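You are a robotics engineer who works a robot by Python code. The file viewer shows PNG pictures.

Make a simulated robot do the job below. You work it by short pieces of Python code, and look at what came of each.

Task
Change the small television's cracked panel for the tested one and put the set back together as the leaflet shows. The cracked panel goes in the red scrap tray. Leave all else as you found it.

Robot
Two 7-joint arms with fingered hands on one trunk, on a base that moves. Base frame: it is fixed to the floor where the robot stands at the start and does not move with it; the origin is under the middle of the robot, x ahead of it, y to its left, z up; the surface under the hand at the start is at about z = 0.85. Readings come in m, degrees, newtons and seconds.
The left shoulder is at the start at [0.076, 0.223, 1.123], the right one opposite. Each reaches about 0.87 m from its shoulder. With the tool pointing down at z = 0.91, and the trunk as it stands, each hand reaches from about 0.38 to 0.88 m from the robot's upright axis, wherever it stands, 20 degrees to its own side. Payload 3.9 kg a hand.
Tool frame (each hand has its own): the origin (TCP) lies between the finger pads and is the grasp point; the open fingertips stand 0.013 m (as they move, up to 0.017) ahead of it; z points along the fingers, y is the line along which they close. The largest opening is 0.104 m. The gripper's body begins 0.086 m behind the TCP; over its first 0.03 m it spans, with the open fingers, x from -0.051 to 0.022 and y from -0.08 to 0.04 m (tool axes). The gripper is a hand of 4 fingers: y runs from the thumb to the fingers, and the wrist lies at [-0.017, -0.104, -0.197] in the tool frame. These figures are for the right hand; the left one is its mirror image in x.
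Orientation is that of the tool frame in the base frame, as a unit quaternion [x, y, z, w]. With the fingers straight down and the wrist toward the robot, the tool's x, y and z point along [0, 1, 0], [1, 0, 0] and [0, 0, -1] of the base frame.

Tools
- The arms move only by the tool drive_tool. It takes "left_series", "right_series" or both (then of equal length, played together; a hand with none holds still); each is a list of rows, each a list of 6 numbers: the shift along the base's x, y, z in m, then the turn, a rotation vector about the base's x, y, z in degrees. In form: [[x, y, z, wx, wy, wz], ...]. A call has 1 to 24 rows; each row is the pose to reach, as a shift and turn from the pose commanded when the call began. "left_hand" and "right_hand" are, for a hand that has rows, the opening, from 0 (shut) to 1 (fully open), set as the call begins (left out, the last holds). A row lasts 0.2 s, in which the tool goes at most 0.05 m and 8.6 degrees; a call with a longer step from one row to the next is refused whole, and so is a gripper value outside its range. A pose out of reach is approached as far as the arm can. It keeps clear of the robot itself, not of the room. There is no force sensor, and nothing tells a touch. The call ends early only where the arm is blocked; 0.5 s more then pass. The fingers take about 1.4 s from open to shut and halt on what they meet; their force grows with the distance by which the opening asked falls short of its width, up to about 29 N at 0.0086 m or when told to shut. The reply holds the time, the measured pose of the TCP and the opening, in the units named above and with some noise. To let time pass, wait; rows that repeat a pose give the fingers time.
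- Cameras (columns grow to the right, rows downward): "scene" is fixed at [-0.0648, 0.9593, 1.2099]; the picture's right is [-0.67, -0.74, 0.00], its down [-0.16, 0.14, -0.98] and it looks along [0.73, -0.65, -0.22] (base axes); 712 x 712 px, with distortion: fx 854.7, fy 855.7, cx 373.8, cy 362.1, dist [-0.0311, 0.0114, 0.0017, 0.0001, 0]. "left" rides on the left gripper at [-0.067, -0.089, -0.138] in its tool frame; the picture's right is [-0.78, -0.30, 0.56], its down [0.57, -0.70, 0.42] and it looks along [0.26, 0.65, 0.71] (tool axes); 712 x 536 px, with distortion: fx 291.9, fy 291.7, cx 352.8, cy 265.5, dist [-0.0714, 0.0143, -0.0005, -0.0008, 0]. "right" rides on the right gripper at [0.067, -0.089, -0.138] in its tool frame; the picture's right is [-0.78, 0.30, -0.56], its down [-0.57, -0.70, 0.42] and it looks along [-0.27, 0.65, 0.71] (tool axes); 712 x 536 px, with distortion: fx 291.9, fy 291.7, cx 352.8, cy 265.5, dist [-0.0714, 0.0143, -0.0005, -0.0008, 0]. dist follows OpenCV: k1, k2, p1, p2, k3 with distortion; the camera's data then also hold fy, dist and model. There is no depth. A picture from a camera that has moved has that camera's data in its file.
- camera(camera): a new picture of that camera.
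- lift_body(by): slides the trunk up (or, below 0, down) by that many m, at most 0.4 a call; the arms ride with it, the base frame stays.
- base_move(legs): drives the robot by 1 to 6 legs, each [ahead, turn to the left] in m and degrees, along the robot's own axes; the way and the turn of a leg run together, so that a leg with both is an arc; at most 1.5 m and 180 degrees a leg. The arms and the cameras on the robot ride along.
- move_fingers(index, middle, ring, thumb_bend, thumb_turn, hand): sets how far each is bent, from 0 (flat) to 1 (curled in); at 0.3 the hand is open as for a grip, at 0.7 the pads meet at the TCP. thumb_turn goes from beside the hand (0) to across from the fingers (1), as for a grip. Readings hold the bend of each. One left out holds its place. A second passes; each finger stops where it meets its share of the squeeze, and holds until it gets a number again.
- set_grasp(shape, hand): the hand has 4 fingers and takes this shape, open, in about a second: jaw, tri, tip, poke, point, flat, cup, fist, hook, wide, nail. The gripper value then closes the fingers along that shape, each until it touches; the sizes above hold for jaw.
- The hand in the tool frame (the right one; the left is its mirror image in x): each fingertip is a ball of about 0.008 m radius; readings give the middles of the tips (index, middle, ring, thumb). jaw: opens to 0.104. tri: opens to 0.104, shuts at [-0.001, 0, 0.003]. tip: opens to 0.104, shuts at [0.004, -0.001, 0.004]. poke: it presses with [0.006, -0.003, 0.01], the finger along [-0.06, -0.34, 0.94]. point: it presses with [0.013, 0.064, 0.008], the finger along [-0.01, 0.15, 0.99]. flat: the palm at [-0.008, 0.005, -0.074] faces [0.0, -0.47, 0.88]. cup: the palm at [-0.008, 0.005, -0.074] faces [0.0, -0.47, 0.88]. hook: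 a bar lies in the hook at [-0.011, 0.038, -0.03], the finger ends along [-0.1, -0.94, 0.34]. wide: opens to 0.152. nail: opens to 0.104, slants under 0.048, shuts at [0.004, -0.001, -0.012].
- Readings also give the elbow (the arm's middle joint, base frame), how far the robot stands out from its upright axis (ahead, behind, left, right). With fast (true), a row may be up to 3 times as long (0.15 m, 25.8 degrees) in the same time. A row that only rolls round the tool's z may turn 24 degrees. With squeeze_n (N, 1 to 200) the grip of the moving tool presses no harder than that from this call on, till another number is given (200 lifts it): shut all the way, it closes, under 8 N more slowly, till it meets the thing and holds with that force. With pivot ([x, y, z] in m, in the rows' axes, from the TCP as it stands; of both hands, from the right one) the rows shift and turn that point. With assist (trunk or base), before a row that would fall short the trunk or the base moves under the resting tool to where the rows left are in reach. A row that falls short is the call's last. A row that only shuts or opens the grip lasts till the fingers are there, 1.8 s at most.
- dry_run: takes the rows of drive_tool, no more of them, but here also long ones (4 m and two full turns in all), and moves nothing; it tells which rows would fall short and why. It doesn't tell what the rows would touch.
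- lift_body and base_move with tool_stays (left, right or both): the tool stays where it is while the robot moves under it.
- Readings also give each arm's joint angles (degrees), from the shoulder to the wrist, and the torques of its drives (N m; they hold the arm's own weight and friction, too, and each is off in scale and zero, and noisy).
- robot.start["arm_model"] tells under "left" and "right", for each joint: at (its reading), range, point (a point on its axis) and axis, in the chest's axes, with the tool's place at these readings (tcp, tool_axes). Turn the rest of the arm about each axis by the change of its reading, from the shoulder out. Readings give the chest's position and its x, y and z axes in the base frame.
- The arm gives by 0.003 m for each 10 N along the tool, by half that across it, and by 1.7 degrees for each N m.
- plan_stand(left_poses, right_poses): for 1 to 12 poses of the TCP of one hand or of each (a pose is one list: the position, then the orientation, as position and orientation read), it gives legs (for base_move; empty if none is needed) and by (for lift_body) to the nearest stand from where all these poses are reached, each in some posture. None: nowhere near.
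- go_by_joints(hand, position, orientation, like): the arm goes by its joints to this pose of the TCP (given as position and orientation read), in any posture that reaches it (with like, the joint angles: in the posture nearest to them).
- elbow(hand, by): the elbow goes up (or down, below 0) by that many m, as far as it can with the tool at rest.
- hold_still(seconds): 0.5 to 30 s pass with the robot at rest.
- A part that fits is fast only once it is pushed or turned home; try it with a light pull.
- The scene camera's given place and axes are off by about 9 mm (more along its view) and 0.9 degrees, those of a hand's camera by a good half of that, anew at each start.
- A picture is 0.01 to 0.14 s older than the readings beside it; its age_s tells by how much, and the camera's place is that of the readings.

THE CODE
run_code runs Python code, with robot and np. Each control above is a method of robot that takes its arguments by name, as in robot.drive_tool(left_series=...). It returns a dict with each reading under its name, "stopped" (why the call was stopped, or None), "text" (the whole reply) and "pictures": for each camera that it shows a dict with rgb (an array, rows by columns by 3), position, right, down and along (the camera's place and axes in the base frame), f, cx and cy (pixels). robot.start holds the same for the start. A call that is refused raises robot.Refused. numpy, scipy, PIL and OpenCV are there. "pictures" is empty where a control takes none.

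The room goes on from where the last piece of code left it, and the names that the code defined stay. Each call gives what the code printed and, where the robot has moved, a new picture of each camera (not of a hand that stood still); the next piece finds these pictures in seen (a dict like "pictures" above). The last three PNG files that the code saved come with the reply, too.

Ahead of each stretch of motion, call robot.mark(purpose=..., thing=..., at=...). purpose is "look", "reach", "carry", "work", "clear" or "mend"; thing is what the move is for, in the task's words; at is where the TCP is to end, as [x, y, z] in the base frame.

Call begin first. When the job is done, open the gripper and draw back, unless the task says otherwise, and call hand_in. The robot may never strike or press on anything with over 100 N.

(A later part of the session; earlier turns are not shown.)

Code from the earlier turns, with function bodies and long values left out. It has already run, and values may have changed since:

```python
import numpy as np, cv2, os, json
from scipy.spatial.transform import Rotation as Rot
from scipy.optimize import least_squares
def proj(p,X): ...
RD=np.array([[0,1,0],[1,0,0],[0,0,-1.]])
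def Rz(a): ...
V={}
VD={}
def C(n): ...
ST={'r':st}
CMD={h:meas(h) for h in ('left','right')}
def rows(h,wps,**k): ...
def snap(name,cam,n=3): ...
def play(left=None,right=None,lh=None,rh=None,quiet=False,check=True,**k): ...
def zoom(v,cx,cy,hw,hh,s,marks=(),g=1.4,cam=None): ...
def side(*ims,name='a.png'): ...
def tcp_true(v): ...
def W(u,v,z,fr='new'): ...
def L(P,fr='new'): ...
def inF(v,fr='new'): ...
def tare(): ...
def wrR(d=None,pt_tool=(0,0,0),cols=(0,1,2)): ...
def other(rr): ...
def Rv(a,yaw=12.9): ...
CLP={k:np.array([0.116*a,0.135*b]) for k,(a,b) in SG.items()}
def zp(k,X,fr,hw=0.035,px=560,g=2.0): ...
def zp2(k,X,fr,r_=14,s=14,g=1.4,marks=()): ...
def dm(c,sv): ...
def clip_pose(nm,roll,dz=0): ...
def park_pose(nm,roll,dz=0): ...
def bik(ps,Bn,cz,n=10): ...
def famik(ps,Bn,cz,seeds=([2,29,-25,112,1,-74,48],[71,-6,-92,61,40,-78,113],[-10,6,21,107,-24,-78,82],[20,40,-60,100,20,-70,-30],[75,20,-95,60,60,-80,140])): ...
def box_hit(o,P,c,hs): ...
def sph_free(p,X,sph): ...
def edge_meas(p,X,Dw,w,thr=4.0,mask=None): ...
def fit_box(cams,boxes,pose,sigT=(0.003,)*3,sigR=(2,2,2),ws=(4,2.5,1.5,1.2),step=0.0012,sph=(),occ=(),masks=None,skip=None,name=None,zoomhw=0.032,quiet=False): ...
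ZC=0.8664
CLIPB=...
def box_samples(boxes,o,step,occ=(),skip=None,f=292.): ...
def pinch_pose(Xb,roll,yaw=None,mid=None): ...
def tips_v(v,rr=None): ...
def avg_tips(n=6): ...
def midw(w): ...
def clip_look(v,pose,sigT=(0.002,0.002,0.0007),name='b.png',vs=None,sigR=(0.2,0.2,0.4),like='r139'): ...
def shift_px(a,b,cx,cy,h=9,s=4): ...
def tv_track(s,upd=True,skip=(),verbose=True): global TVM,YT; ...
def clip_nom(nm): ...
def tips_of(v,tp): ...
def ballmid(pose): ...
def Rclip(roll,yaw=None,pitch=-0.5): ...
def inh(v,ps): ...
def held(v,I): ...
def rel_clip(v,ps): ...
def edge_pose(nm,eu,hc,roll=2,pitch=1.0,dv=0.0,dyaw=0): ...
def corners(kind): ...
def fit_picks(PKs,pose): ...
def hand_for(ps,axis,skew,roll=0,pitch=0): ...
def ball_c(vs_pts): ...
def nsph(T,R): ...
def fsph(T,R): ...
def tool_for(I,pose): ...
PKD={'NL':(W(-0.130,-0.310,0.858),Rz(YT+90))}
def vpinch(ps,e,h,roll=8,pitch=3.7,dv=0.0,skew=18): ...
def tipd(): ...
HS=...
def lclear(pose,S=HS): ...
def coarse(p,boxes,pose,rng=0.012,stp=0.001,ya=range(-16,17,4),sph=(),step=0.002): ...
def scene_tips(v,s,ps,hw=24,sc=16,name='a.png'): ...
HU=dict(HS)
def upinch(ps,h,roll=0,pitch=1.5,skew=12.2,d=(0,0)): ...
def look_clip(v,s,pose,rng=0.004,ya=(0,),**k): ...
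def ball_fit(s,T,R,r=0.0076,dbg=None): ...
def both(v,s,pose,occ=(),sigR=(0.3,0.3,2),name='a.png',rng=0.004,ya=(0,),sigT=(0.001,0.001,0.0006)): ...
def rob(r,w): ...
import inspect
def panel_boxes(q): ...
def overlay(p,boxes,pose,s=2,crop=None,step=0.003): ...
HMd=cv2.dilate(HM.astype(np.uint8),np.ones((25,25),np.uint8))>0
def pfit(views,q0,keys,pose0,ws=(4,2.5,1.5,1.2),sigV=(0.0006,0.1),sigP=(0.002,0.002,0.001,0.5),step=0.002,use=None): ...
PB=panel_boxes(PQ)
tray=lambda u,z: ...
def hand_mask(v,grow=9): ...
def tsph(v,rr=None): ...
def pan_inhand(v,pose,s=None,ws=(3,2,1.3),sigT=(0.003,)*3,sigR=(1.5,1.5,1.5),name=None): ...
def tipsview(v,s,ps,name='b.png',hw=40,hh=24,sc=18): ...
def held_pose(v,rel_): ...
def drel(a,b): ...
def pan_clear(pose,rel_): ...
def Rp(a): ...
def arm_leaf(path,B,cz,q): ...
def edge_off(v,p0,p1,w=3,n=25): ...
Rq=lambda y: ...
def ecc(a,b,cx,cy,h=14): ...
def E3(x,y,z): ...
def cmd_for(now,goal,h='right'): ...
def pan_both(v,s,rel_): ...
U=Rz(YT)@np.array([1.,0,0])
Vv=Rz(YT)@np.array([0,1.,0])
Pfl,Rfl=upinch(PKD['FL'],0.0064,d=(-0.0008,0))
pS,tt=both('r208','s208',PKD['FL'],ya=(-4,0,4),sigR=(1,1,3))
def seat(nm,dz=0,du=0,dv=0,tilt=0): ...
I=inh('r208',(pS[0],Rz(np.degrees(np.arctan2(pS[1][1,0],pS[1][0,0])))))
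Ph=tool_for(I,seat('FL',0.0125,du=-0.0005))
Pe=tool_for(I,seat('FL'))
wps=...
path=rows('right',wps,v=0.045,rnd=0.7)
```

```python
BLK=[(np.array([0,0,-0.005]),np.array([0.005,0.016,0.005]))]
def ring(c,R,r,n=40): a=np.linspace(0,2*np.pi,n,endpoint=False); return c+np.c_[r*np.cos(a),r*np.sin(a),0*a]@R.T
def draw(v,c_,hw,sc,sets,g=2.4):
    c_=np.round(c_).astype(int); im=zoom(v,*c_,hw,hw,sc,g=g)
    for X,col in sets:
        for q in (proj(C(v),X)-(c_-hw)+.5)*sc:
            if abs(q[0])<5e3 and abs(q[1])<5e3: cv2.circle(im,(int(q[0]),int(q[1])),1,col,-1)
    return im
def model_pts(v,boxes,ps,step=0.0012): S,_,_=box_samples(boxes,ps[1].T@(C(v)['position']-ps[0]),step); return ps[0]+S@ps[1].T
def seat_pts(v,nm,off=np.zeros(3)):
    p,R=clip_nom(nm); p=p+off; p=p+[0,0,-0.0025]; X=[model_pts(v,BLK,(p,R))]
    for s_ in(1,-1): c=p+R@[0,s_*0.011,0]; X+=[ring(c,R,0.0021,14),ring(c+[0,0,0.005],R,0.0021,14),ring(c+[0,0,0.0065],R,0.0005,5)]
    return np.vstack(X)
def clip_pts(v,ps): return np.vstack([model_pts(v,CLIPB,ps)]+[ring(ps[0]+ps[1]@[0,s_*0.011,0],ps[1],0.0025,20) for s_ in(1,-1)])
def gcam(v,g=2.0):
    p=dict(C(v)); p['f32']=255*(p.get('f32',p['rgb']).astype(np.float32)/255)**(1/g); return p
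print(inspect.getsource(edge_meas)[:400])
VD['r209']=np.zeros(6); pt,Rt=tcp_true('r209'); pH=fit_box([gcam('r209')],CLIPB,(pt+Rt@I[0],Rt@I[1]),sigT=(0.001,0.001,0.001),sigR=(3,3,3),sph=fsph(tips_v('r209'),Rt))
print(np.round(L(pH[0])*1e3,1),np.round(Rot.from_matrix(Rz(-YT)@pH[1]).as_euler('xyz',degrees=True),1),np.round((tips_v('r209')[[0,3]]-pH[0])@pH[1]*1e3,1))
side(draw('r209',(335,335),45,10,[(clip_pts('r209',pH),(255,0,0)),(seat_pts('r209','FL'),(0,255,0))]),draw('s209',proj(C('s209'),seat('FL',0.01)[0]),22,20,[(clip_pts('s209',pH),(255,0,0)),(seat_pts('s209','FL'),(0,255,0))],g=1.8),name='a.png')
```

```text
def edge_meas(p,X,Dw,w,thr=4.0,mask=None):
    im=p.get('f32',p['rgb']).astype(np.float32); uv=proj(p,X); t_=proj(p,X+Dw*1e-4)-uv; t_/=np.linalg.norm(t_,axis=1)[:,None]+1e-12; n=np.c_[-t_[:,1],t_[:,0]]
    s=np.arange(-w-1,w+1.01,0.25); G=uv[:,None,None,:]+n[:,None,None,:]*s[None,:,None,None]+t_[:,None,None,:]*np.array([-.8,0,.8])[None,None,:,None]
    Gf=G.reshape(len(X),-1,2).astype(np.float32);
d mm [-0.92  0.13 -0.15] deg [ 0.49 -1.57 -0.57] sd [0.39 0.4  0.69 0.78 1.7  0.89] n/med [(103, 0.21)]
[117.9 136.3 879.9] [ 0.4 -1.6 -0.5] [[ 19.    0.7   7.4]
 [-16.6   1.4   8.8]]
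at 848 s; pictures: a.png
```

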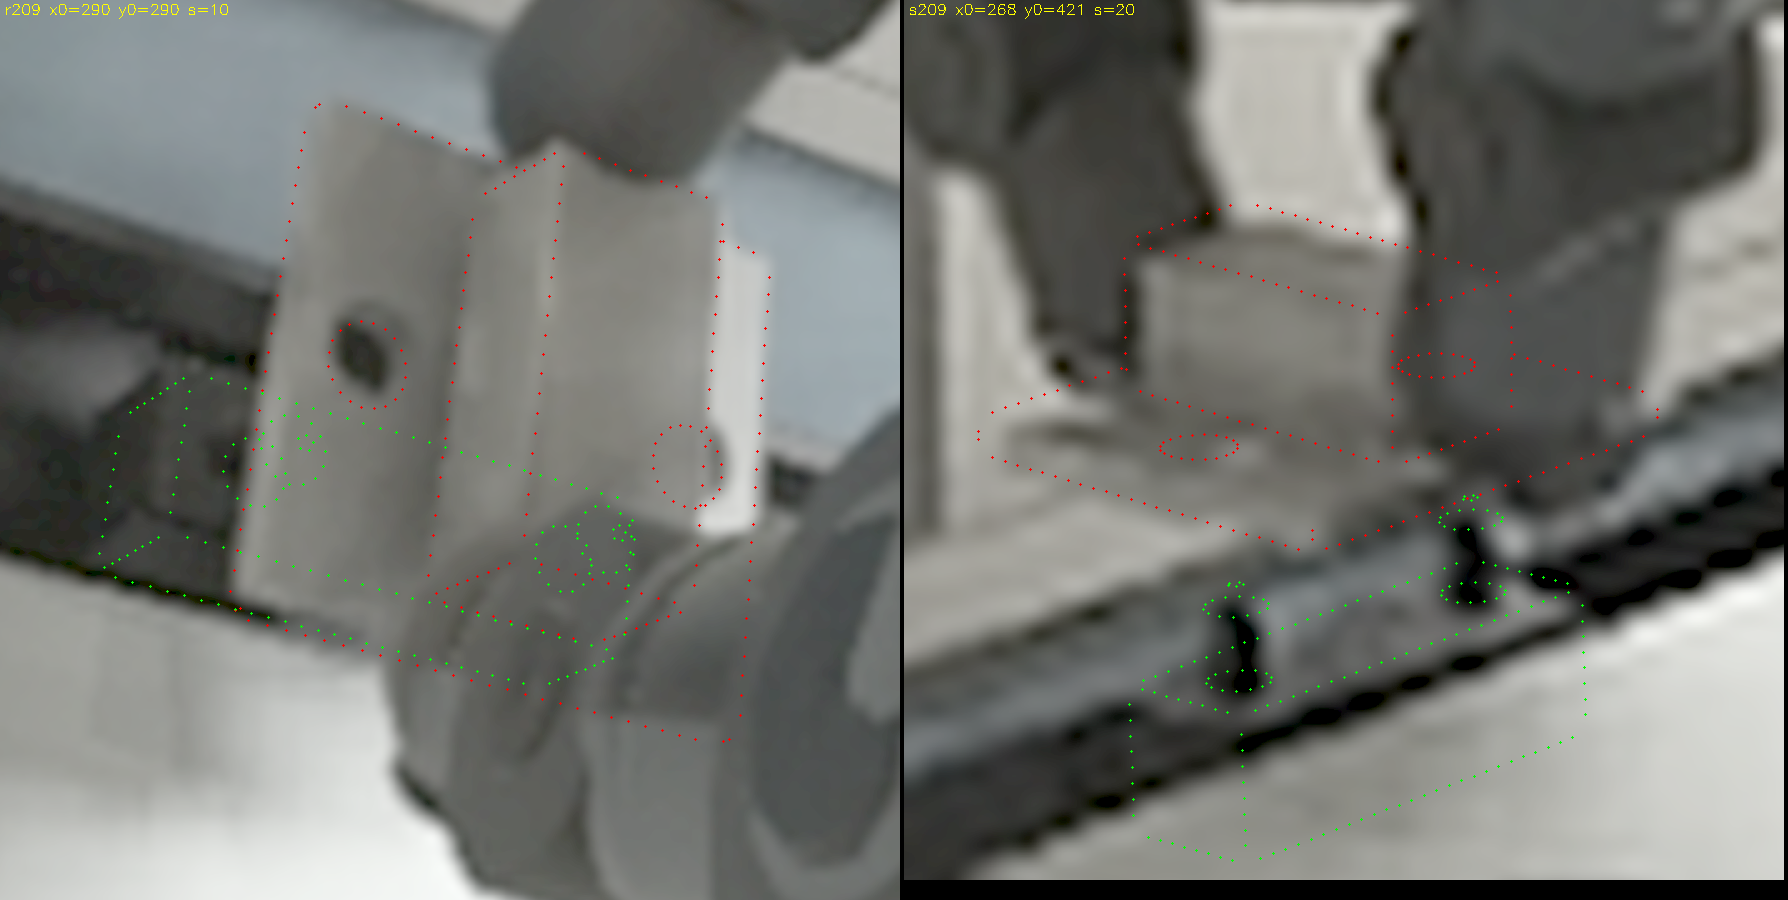

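```python
def box_hit(o,X,boxes,ps):
    """is the ray from o to X blocked by one of the boxes (at pose ps)?"""
    ol=(o-ps[0])@ps[1]; d=(X-ps[0])@ps[1]-ol; hit=np.zeros(len(X),bool)
    for c,h in boxes:
        t1=(c-h-ol)/d; t2=(c+h-ol)/d; a=np.minimum(t1,t2).max(1); b=np.maximum(t1,t2).min(1); hit|=(a<b)&(a<0.997)&(b>0)
    return hit
def fit_set(cams,gen,pose,sigT,sigR,ws=(3,2,1.4,1.2),thr=2.5,quiet=False):
    p0,R0=np.array(pose[0],float),pose[1]; x=np.zeros(6); sig=np.r_[sigT,np.radians(sigR)]; P_=lambda x:(p0+R0@x[:3],R0@Rot.from_rotvec(x[3:]).as_matrix())
    for w in ws:
        pp,RR=P_(x); M=[]
        for p in cams:
            S,Dv=gen(p,(pp,RR)); m,n,wt=edge_meas(p,pp+S@RR.T,Dv@RR.T,w,thr=thr); k=wt>0; M.append((p,S[k],m[k],n[k],np.sqrt(wt[k])))
        def res(x):
            pp,RR=P_(x); return np.concatenate([rob(((proj(p,pp+S@RR.T)-m)*n).sum(1)/0.3,w)*np.sqrt(wt) for p,S,m,n,wt in M]+[x/sig*3])
        s_=least_squares(res,x,x_scale=sig); x=s_.x
    pp,RR=P_(x)
    if not quiet: print('d mm',np.round(x[:3]*1e3,2),'deg',np.round(np.degrees(x[3:]),2),'sd',np.round(np.sqrt(np.diag(np.linalg.inv(s_.jac.T@s_.jac)*9))*np.r_[[1e3]*3,[57.3]*3],2),[(len(S),round(float(np.median(np.abs(((proj(p,pp+S@RR.T)-m)*n).sum(1)))),2)) for p,S,m,n,wt in M])
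    return pp,RR
def tsph2(v):
    T=tips_v(v); R=tcp_true(v)[1]; out=[(T[0],0.0062),(T[3],0.0085)]
    for t,sy,A in((T[0],1,[(0.005,-0.008,0.008),(0.010,-0.016,0.010),(0.016,-0.028,0.012)]),(T[3],-1,[(0.003,-0.009,0.010),(0.007,-0.018,0.0115),(0.010,-0.028,0.012),(0.014,-0.04,0.013)])):
        out+=[(t+R@np.array([0,sy*dy,dz]),r_) for dy,dz,r_ in A]
    return out
def clip_gen(sph,holes=True):
    def gen(p,ps):
        S,Dv,_=box_samples(CLIPB,ps[1].T@(p['position']-ps[0]),0.0009)
        if holes and np.linalg.norm(p['position']-ps[0])<0.5:
            a=np.linspace(0,2*np.pi,22,endpoint=False)
            for s_ in(1,-1):
                Sr=np.c_[0.0025*np.cos(a),s_*0.011+0.0025*np.sin(a),0*a]; k=~box_hit(p['position'],ps[0]+Sr@ps[1].T,[(CLIPB[1][0],CLIPB[1][1]+0.0004)],ps)
                S=np.vstack([S,Sr[k]]); Dv=np.vstack([Dv,np.c_[-np.sin(a),np.cos(a),0*a][k]])
        k=sph_free(p,ps[0]+S@ps[1].T,sph); return S[k],Dv[k]
    return gen
def blk_gen(sph,pclip):
    def gen(p,ps):
        S,Dv,_=box_samples(BLK,ps[1].T@(p['position']-ps[0]),0.0005); X=ps[0]+S@ps[1].T
        k=sph_free(p,X,sph)&~box_hit(p['position'],X,[(c,h+0.001) for c,h in CLIPB],pclip)&~box_hit(p['position'],X,[(PB[0][0],PB[0][1]+0.0008)],(W(-0.0007,0,0.8636),Rz(YT)))
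        return S[k],Dv[k]
    return gen
def set_e(ps): return '%s %s'%(np.round(L(ps[0])*1e3,1),np.round(Rot.from_matrix(Rz(-YT)@ps[1]).as_euler('xyz',degrees=True),1))
def hover_look(v,s,nm,I,name='a.png',blk=True):
    VD[v]=np.zeros(6); pt,Rt=tcp_true(v); sph=tsph2(v)
    pH=fit_set([gcam(v)],clip_gen(sph),(pt+Rt@I[0],Rt@I[1]),(0.001,0.001,0.0008),(3,3,3)); I2=inh(v,pH)
    print('clip',set_e(pH),'tips',np.round((tips_v(v)[[0,3]]-pH[0])@pH[1]*1e3,1).tolist())
    p0,R0=clip_nom(nm); p0=p0+[0,0,-0.0025]; off=np.zeros(3)
    if blk:
        pB=fit_set([gcam(v,3.0)],blk_gen(sph,pH),(p0,R0),(0.0015,0.0015,0.0003),(0.05,0.05,0.05),ws=(4,2.5,1.5,1.2),thr=1.0); off=pB[0]-p0
    pP=fit_box([C(v)],PB,(W(-0.0007,0,0.863),Rz(YT)),sigT=(0.002,0.002,0.001),sigR=(0.3,0.3,0.3),ws=(3,2,1.3),step=0.003,sph=sph+[(pH[0],0.026)],masks=[HMd],quiet=True)
    q=np.r_[CLP[nm],0]; print('panel says camera offset',np.round(L(pP[0]+pP[1]@q)-(q+[-0.0007,0,0.863]),4)*1e3,'block says',np.round(off@Rz(YT)*1e3,1))
    pC=(pH[0]-off,pH[1]); pS=fit_set([C(s)],clip_gen([(c-off,r+0.001) for c,r in sph]),pC,(0.001,0.001,0.001),(0.3,0.3,0.3),thr=4,quiet=True)
    print('clip vs seat: hand',np.round((pC[0]-clip_nom(nm)[0])@Rz(YT)*1e3,1),'scene',np.round((pS[0]-clip_nom(nm)[0])@Rz(YT)*1e3,1))
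    side(draw(v,proj(C(v),pH[0])+[-6,4],45,10,[(clip_pts(v,pH),(255,0,0)),(seat_pts(v,nm,off),(0,255,0))]),draw(s,proj(C(s),pC[0]),22,20,[(clip_pts(s,pC),(255,0,0)),(seat_pts(s,nm),(0,255,0))],g=1.8),name=name)
    return pC,pS,I2
pC,pS,I2=hover_look('r209','s209','FL',I)
```

```text
Traceback (most recent call last):
  File "code290", line 26, in gen
    S,Dv,_=box_samples(CLIPB,ps[1].T@(p['position']-ps[0]),0.0009)
           ~~~~~~~~~~~^^^^^^^^^^^^^^^^^^^^^^^^^^^^^^^^^^^^^^^^^^^^
  File "code193", line 4, in box_samples
    S,Dv,ID=_bs0(boxes,o,step,occ,skip)
            ~~~~^^^^^^^^^^^^^^^^^^^^^^^
  File "code192", line 21, in box_samples
    for c,hs in list(boxes)+list(occ): vis&=~box_hit(o,S,c,hs-0.00008)
                                             ~~~~~~~^^^^^^^^^^^^^^^^^^
  File "code290", line 3, in box_hit
    ol=(o-ps[0])@ps[1]; d=(X-ps[0])@ps[1]-ol; hit=np.zeros(len(X),bool)
       ~~~~~~~~~^~~~~~
ValueError: matmul: Input operand 1 does not have enough dimensions (has 0, gufunc core with signature (n?,k),(k,m?)->(n?,m?) requires 1)
at 848 s; pictures: none, as the robot has not moved
```

```python
def box_hit(o,S,c,hs):
    d=S-o; d=np.where(np.abs(d)<1e-12,1e-12,d); t1=(c-hs-o)/d; t2=(c+hs-o)/d; a=np.minimum(t1,t2).max(1); b=np.maximum(t1,t2).min(1); return (a<b)&(a<1)&(b>0)
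def boxes_hit(o,X,boxes,ps):
    ol=(o-ps[0])@ps[1]; Xl=(X-ps[0])@ps[1]; hit=np.zeros(len(X),bool)
    for c,h in boxes: hit|=box_hit(ol,Xl,c,h)
    return hit
def clip_gen(sph,holes=True):
    def gen(p,ps):
        S,Dv,_=box_samples(CLIPB,ps[1].T@(p['position']-ps[0]),0.0009)
        if holes and np.linalg.norm(p['position']-ps[0])<0.5:
            a=np.linspace(0,2*np.pi,22,endpoint=False)
            for s_ in(1,-1):
                Sr=np.c_[0.0025*np.cos(a),s_*0.011+0.0025*np.sin(a),0*a]; k=~boxes_hit(p['position'],ps[0]+Sr@ps[1].T,[(CLIPB[1][0],CLIPB[1][1]+0.0004)],ps)
                S=np.vstack([S,Sr[k]]); Dv=np.vstack([Dv,np.c_[-np.sin(a),np.cos(a),0*a][k]])
        k=sph_free(p,ps[0]+S@ps[1].T,sph); return S[k],Dv[k]
    return gen
def blk_gen(sph,pclip):
    def gen(p,ps):
        S,Dv,_=box_samples(BLK,ps[1].T@(p['position']-ps[0]),0.0005); X=ps[0]+S@ps[1].T
        k=sph_free(p,X,sph)&~boxes_hit(p['position'],X,[(c,h+0.001) for c,h in CLIPB],pclip)&~boxes_hit(p['position'],X,[(PB[0][0],PB[0][1]+0.0008)],(W(-0.0007,0,0.8636),Rz(YT)))
        return S[k],Dv[k]
    return gen
pC,pS,I2=hover_look('r209','s209','FL',I)
```

```text
d mm [-0.44  0.04 -0.2 ] deg [ 0.22  1.01 -1.77] sd [0.32 0.32 0.55 0.62 1.13 0.64] [(175, 0.21)]
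clip [118.4 136.2 879.8] [ 0.1  1.  -1.7] tips [[18.1, 1.1, 8.3], [-17.5, 1.1, 8.1]]
d mm [ 0.47  1.57 -0.02] deg [-0.  0. -0.] sd [0.16 0.18 0.3  0.05 0.05 0.05] [(110, 0.24)]
panel says camera offset [0.6 0.9 1.2] block says [ 0.5  1.6 -0. ]
clip vs seat: hand [ 1.6 -0.4 13.1] scene [ 1.1 -0.3 11.9]
at 848 s; pictures: a.png
```

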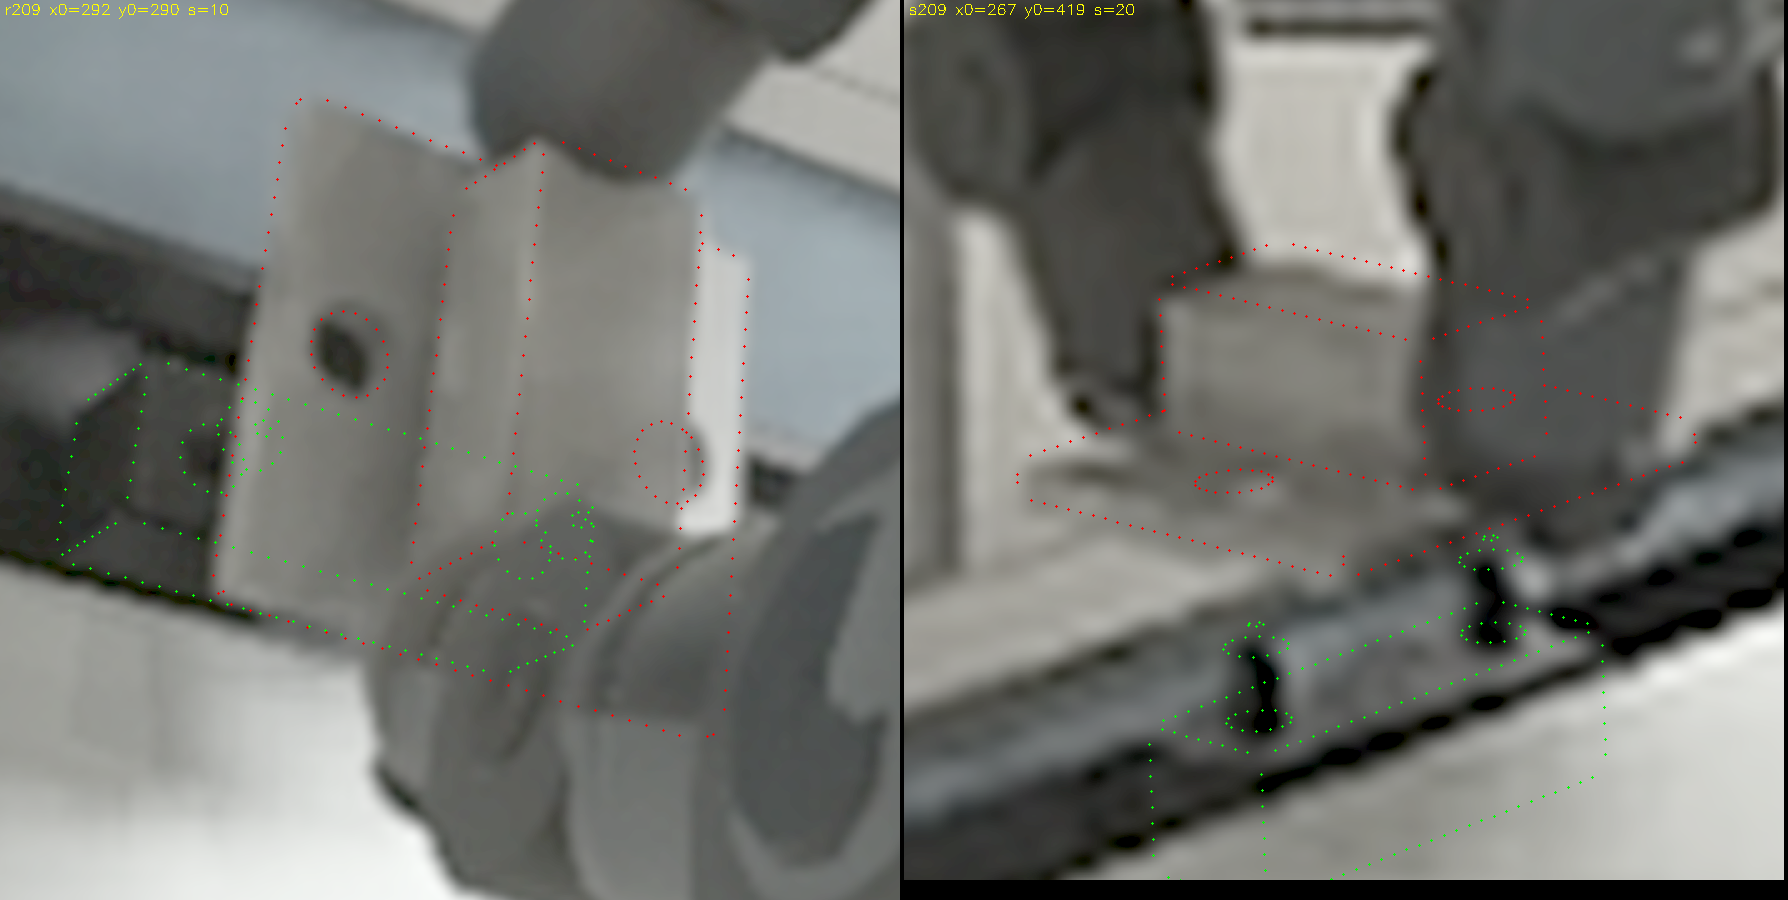

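```python
now=(clip_nom('FL')[0]+0.0015*U-0.0003*Vv+[0,0,0.0121],Rz(YT-1.2))
Pc,Rc=cmd_for(now,seat('FL',0.002)); tare()
play(right=rows('right',[(Pc+[0,0,0.007],Rc,0.002),(Pc,Rc,0.0018)],ease=False))
print(tipd(),np.round(wrR(),1)); snap('r210','right',4); snap('s210','scene',4)
pC,pS,I3=hover_look('r210','s210','FL',I2)
```

```text
right p [0.7844 0.3392 0.88  ] err mm [ 0.5 -0.6  0.2] deg [-0.08 -0.12 -0.21] w 0.0169 q [41.0, 30.7, -54.2, 80.0, 12.5, -78.8, 87.4] tq [17.3, 3.75, 7.24, 4.01, -1.48, -0.08, -0.04]
t 849.7 stopped None chest [0.1167, 0.1736, 1.2713]
35.6 [0.7 1.3 0.3 0.  0.  0. ]
d mm [0.11 0.11 0.03] deg [ 0.36  1.78 -1.49] sd [0.32 0.3  0.53 0.66 1.07 0.68] [(184, 0.17)]
clip [116.  136.3 869. ] [ 0.4  2.8 -2.3] tips [[17.7, 1.5, 8.8], [-17.9, 0.5, 7.5]]
d mm [-1.3   0.74 -0.03] deg [0. 0. 0.] sd [0.45 0.26 0.3  0.05 0.05 0.05] [(42, 0.24)]
panel says camera offset [0.3 0.5 1.4] block says [-1.3  0.7 -0. ]
clip vs seat: hand [1.  0.5 2.3] scene [-0.2 -0.3  1.5]
at 850 s; pictures: scene, right, a.png
```

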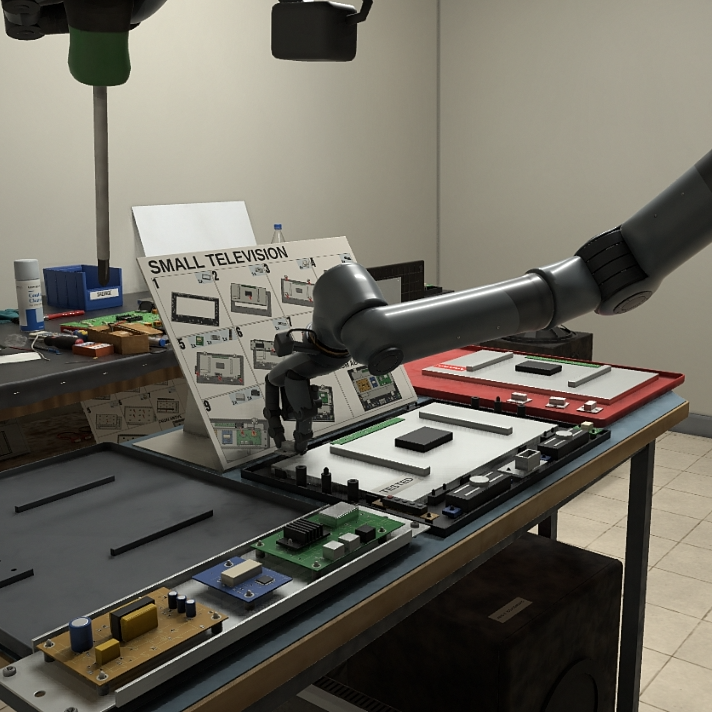

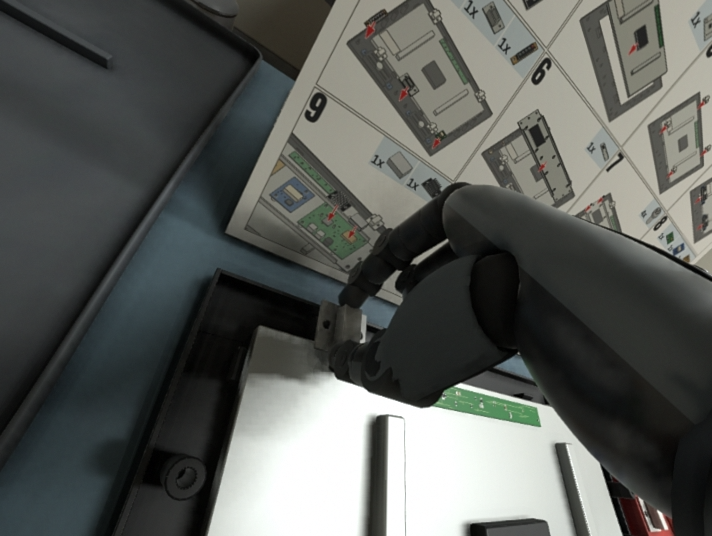

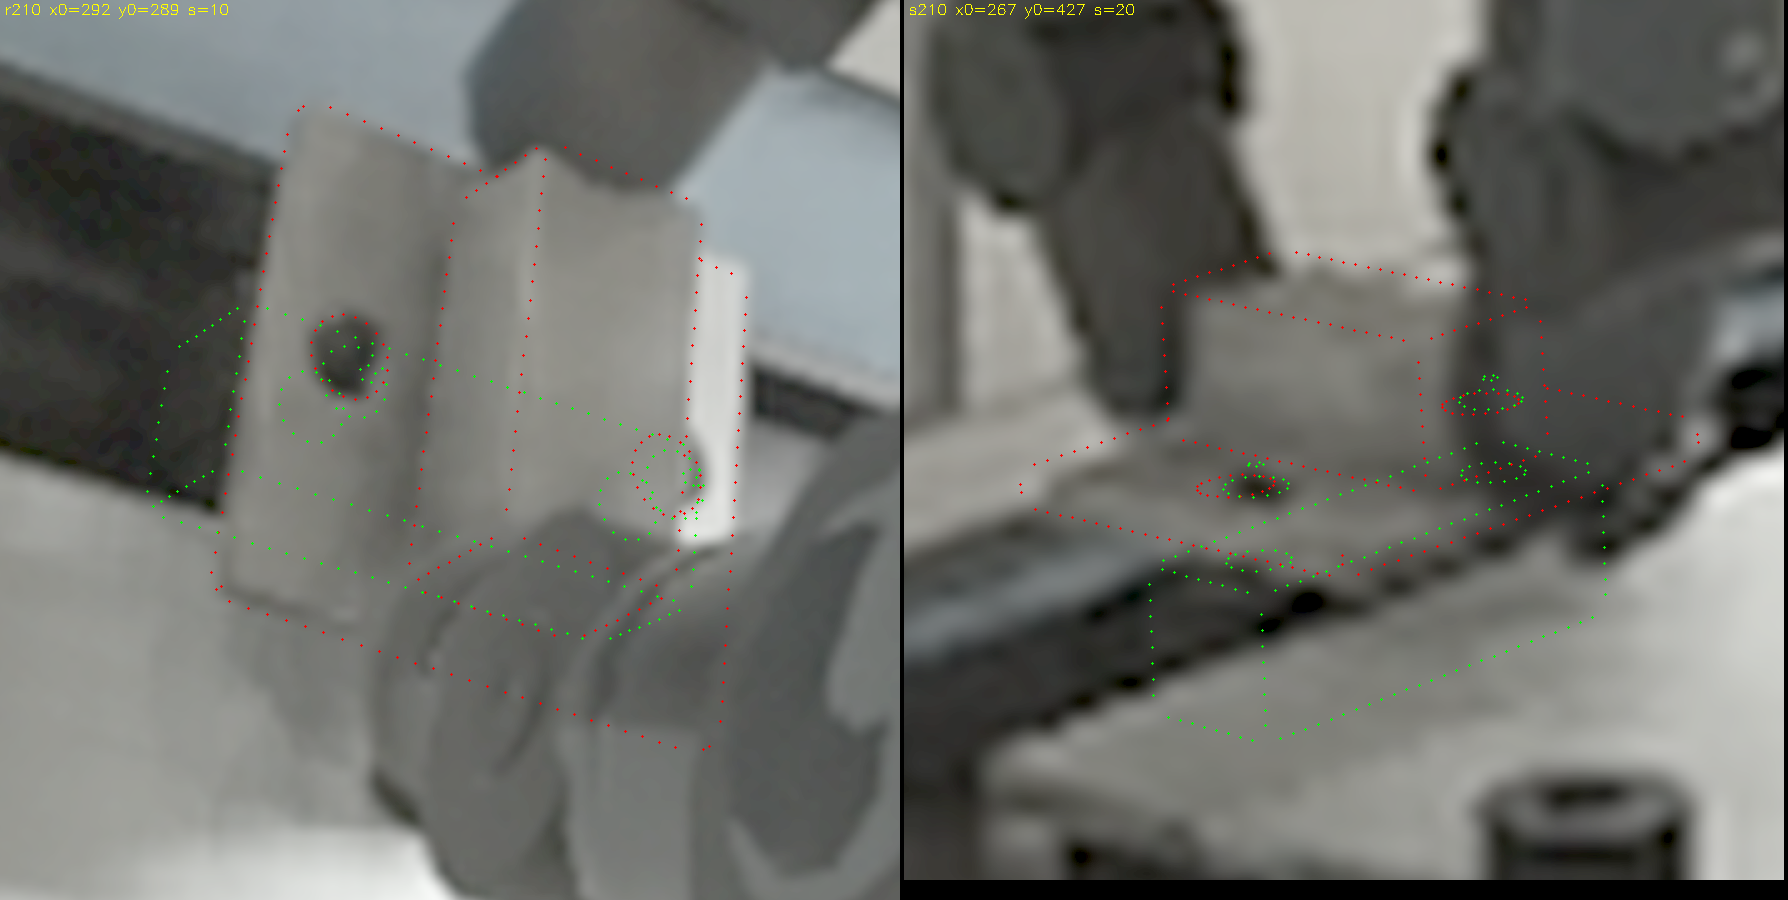

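```python
robot.mark(purpose='work',thing='far-left clip',at=[round(float(x),4) for x in Pc+[0,0,-0.002]])
P2=Pc+[0,0,-0.007]
play(right=rows('right',[(P2,Rc,0.0018)],ease=False))
print(tipd(),np.round(wrR(),1)); snap('r211','right',4); snap('s211','scene',4)
pC,pS,I4=hover_look('r211','s211','FL',I3,blk=False); tv_track('s211',upd=False)
c_=np.round(proj(C('s211'),seat('FL')[0])).astype(int)
side(zoom('s184',*c_,20,20,15,g=1.8),zoom('s210',*c_,20,20,15,g=1.8),zoom('s211',*c_,20,20,15,g=1.8),name='b.png')
```

```text
right p [0.7837 0.339  0.8777] err mm [-0.2 -0.8  4.9] deg [ 0.16 -0.21 -0.21] w 0.0169 q [40.9, 30.4, -54.2, 79.5, 12.1, -78.3, 87.6] tq [12.25, 3.15, 5.36, 1.39, -0.34, -0.06, -0.1]
t 850.7 stopped None chest [0.115, 0.174, 1.2694]
35.6 [-1.9  0.5 10.2  0.   0.   0. ]
d mm [ 0.1  -0.09  0.52] deg [-0.28  0.06 -0.01] sd [0.34 0.3  0.51 0.63 1.03 0.66] [(189, 0.17)]
clip [116.8 134.7 868.5] [ 0.3  2.6 -2.3] tips [[17.6, 1.5, 8.3], [-18.0, 0.6, 7.0]]
panel says camera offset [ 1.4 -0.4  0.1] block says [0. 0. 0.]
clip vs seat: hand [ 0.5 -0.4  1.8] scene [-0.2 -0.1 -0.2]
set moved mm [-12.09  -6.44] deg -3.215 n 9 med 0.23 max 0.57
Traceback (most recent call last):
  File "code293", line 7, in <module>
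    side(zoom('s184',*c_,20,20,15,g=1.8),zoom('s210',*c_,20,20,15,g=1.8),zoom('s211',*c_,20,20,15,g=1.8),name='b.png')
         ~~~~^^^^^^^^^^^^^^^^^^^^^^^^^^^
  File "code29", line 24, in zoom
    im=V[v]['rgb']; x0,y0=int(round(cx-hw)),int(round(cy-hh))
       ~^^^
KeyError: 's184'
at 851 s; pictures: scene, a.png
```

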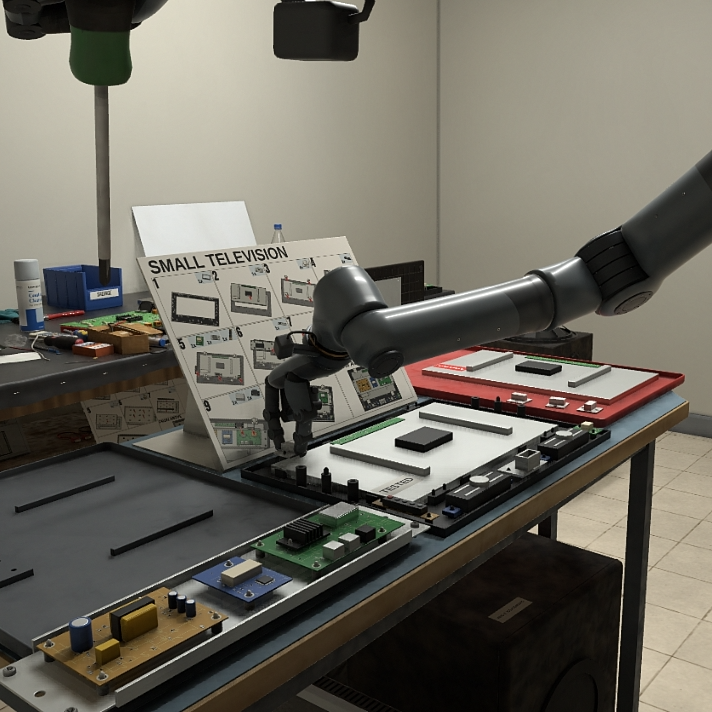

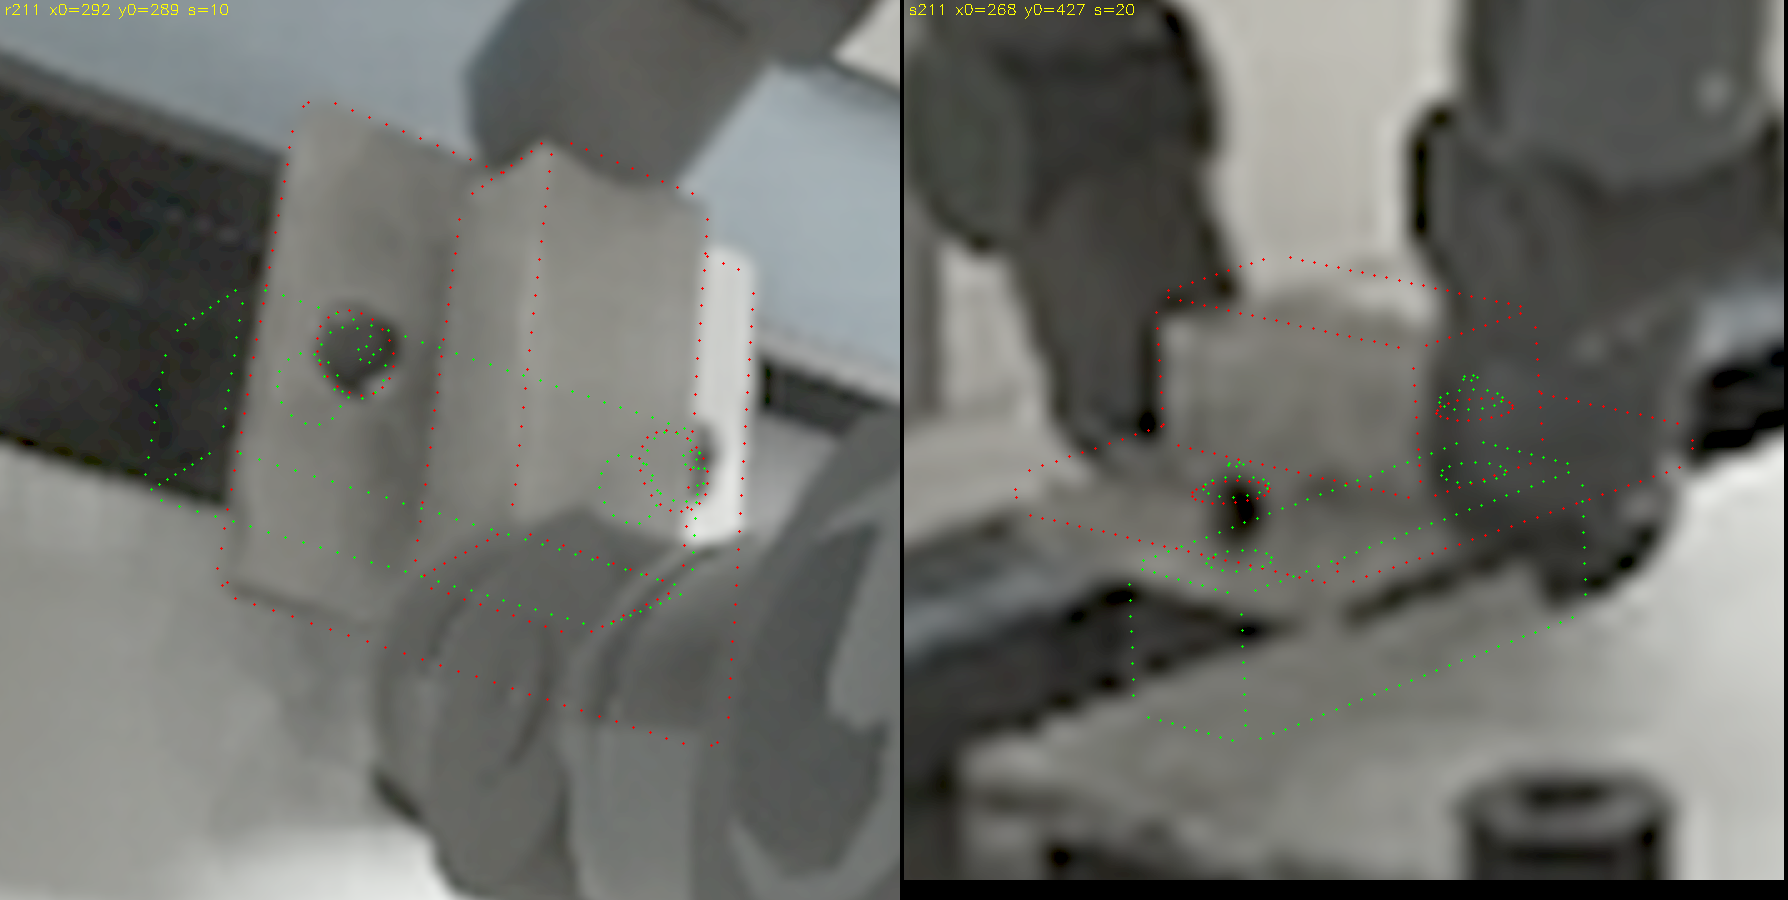

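```python
play(right=rows('right',[(Pc+[0,0,-0.0025],Rc,0.0015),(Pc+[0,0,0.002],Rc,0.0015)],ease=False),rh=0.0,squeeze_n=1.5)
print(tipd(),ST['r']['right_fingertips'],np.round(wrR(),1)); snap('r212','right',4); snap('s212','scene',4)
c_=np.round(proj(C('s211'),seat('FL')[0])).astype(int)
side(zoom('s210',*c_,20,20,15,g=1.8),zoom('s211',*c_,20,20,15,g=1.8),zoom('s212',*c_,20,20,15,g=1.8),name='b.png')
side(zoom('r211',340,330,40,40,8,g=2.2),zoom('r212',340,330,40,40,8,g=2.2),name='a.png')
```

```text
right p [0.7856 0.341  0.8793] err mm [ 1.7  1.2 -2.5] deg [-0.08 -0.12 -0.3 ] w 0.0192 q [41.0, 30.5, -53.9, 80.0, 12.4, -79.0, 87.2] tq [18.88, 4.17, 7.99, 4.21, -1.85, 0.28, 0.04]
t 852.4 stopped None chest [0.1158, 0.1739, 1.2702]
36.7 [[0.0081, 0.0165, 0.004], [-0.0111, -0.0028, -0.0497], [-0.0294, -0.007, -0.0574], [0.0, -0.0193, 0.0031]] [-1.3 -0.  -0.5  0.   0.   0. ]
at 852 s; pictures: scene, b.png, a.png
```

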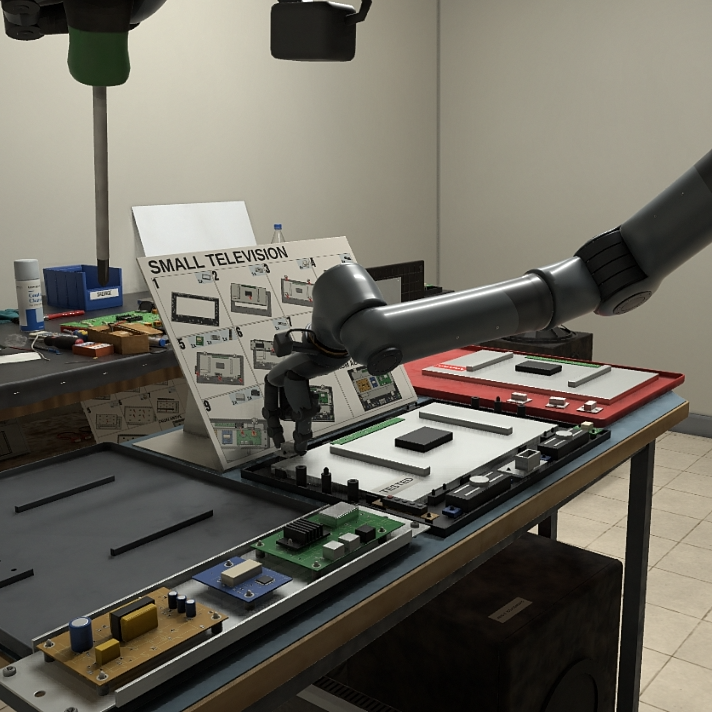

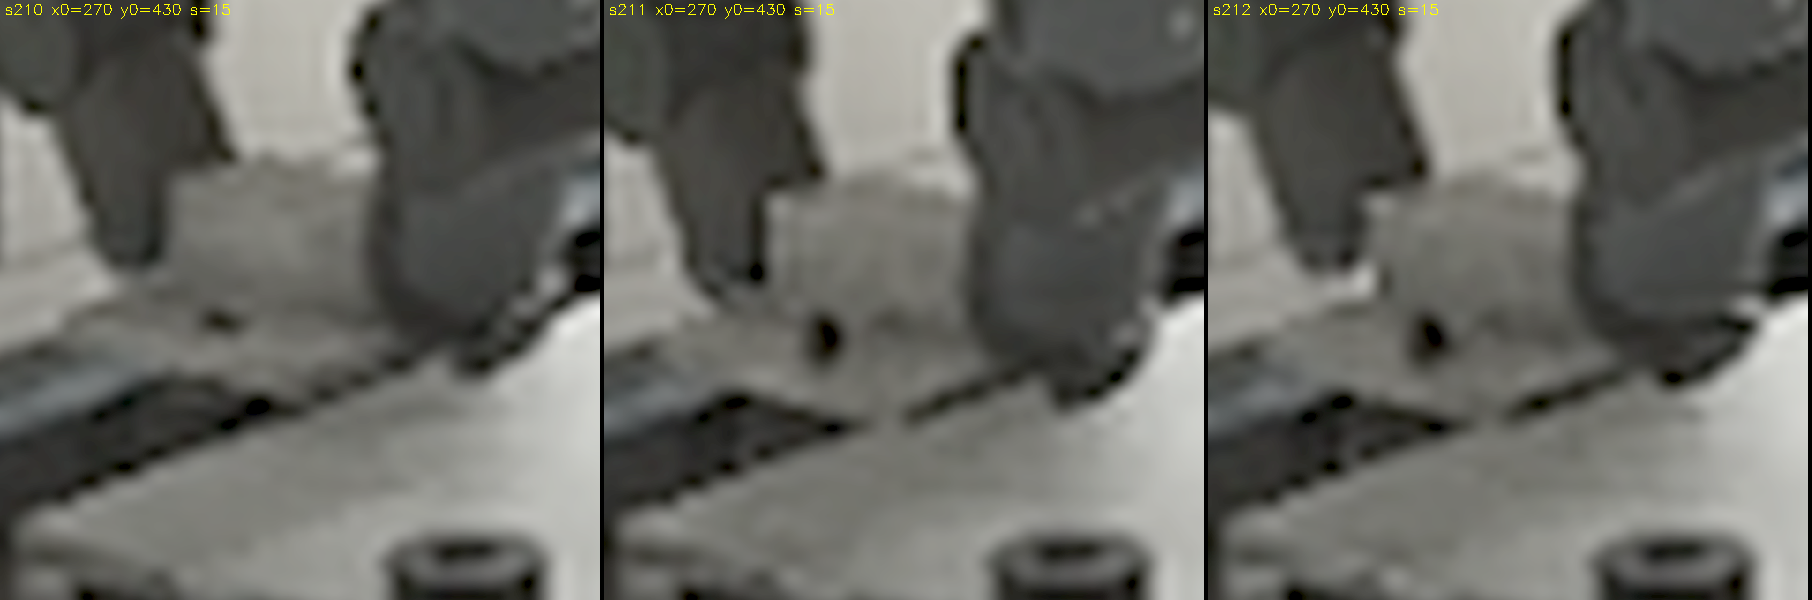

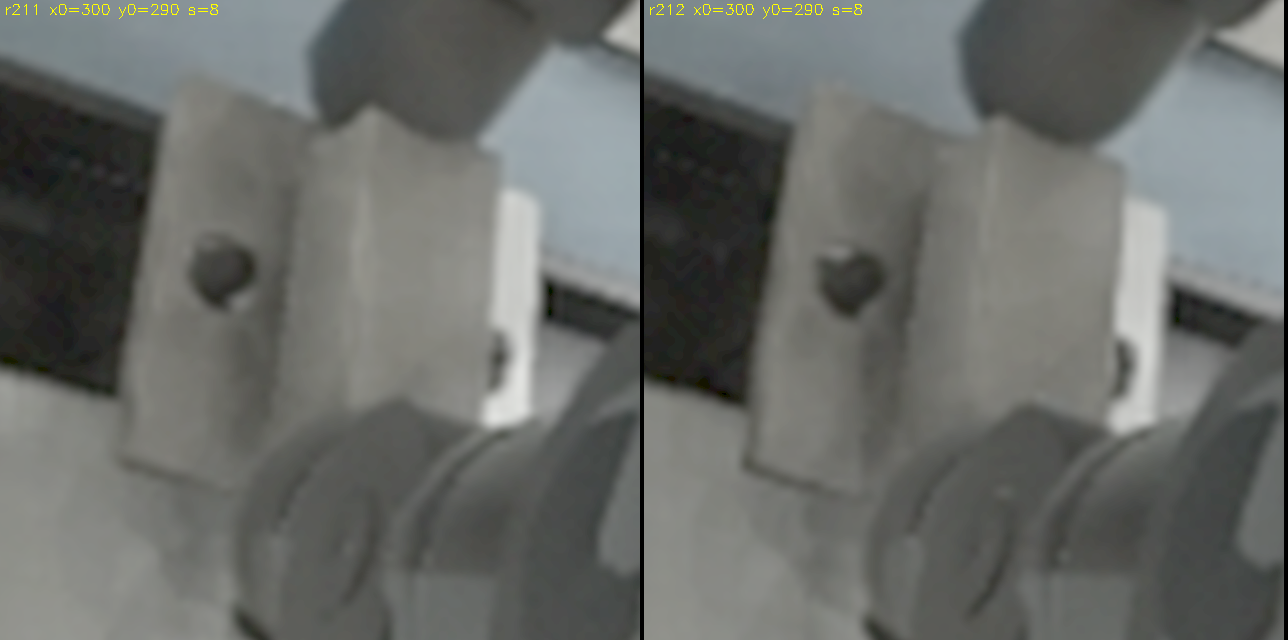

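```python
Pfr,Rfr=upinch(PKD['FR'],0.0064,d=(-0.0008,-0.0005))
robot.mark(purpose='reach',thing='far-right clip',at=[round(float(x),4) for x in Pfr])
p0=CMD['right'][0]
wps=[(p0+[0,0,0.004]-0.0005*U,Rc,0.002),(p0+[0,0,0.022]-0.004*U,Rc,0.012),(W(0.09,0.07,0.918),Rfr,0.035),(W(0.025,-0.24,0.918),Rfr),(Pfr+[0,0,0.03],Rfr,0.025),(Pfr+[0,0,0.005],Rfr,0.010),(Pfr,Rfr,0.004)]
path=rows('right',wps,v=0.047,rnd=0.7); print(len(path),min(lclear(p,HU)[1] for p in path))
play(right=path,rh=0.30,squeeze_n=7)
snap('r213','right',3); snap('s213','scene',5); tare(); tv_track('s213'); U=Rz(YT)@np.array([1.,0,0]); Vv=Rz(YT)@np.array([0,1.,0])
pS,tt=both('r213','s213',PKD['FR'])
side(zoom('s175',*c_,20,20,20,g=1.8),zoom('s213',*c_,20,20,20,g=1.8),name='c.png')
for s_,fr_ in(('s175','new2'),('s213','new')):
    q=fit_set([inF(s_,fr_)],clip_gen([]),(np.r_[CLP['FL'],ZC+0.0003],np.eye(3)),(0.0004,0.0004,0.002),(1,1,1),thr=4)
```

```text
20 6.4
right p [ 0.7623 -0.1018  0.867 ] err mm [ 1.6 -0.2  0.4] deg [-0.07 -0.01 -0.55] w 0.0313 q [-24.6, 83.7, -16.4, 106.4, 21.6, -35.9, 83.9] tq [6.01, 11.18, 7.39, -0.36, -0.75, 0.12, -0.08]
t 856.6 stopped None chest [0.1147, 0.1736, 1.2715]
set moved mm [-12.29  -6.6 ] deg -3.251 n 8 med 0.30 max 0.78
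hand shift mm [-1.  -1.4 -1.9] tips seen [-1.6 -0.3 -1.7] 30 0.32 | clip [ 0.0174 -0.2937  0.8564] yaw -1.5
tips in clip frame mm [[26.3, -1.3, 7.4], [-21.3, -0.2, 6.4]]
d mm [ 0.04  0.04 -0.24] deg [-0.66  0.22  0.02] sd [0.31 0.32 0.17 0.59 0.55 0.83] [(242, 0.12)]
d mm [ 0.04  0.04 -0.46] deg [-0.51  0.12 -0.  ] sd [0.31 0.32 0.18 0.61 0.58 0.86] [(244, 0.16)]
at 857 s; pictures: scene, right, b.png, a.png, c.png
```

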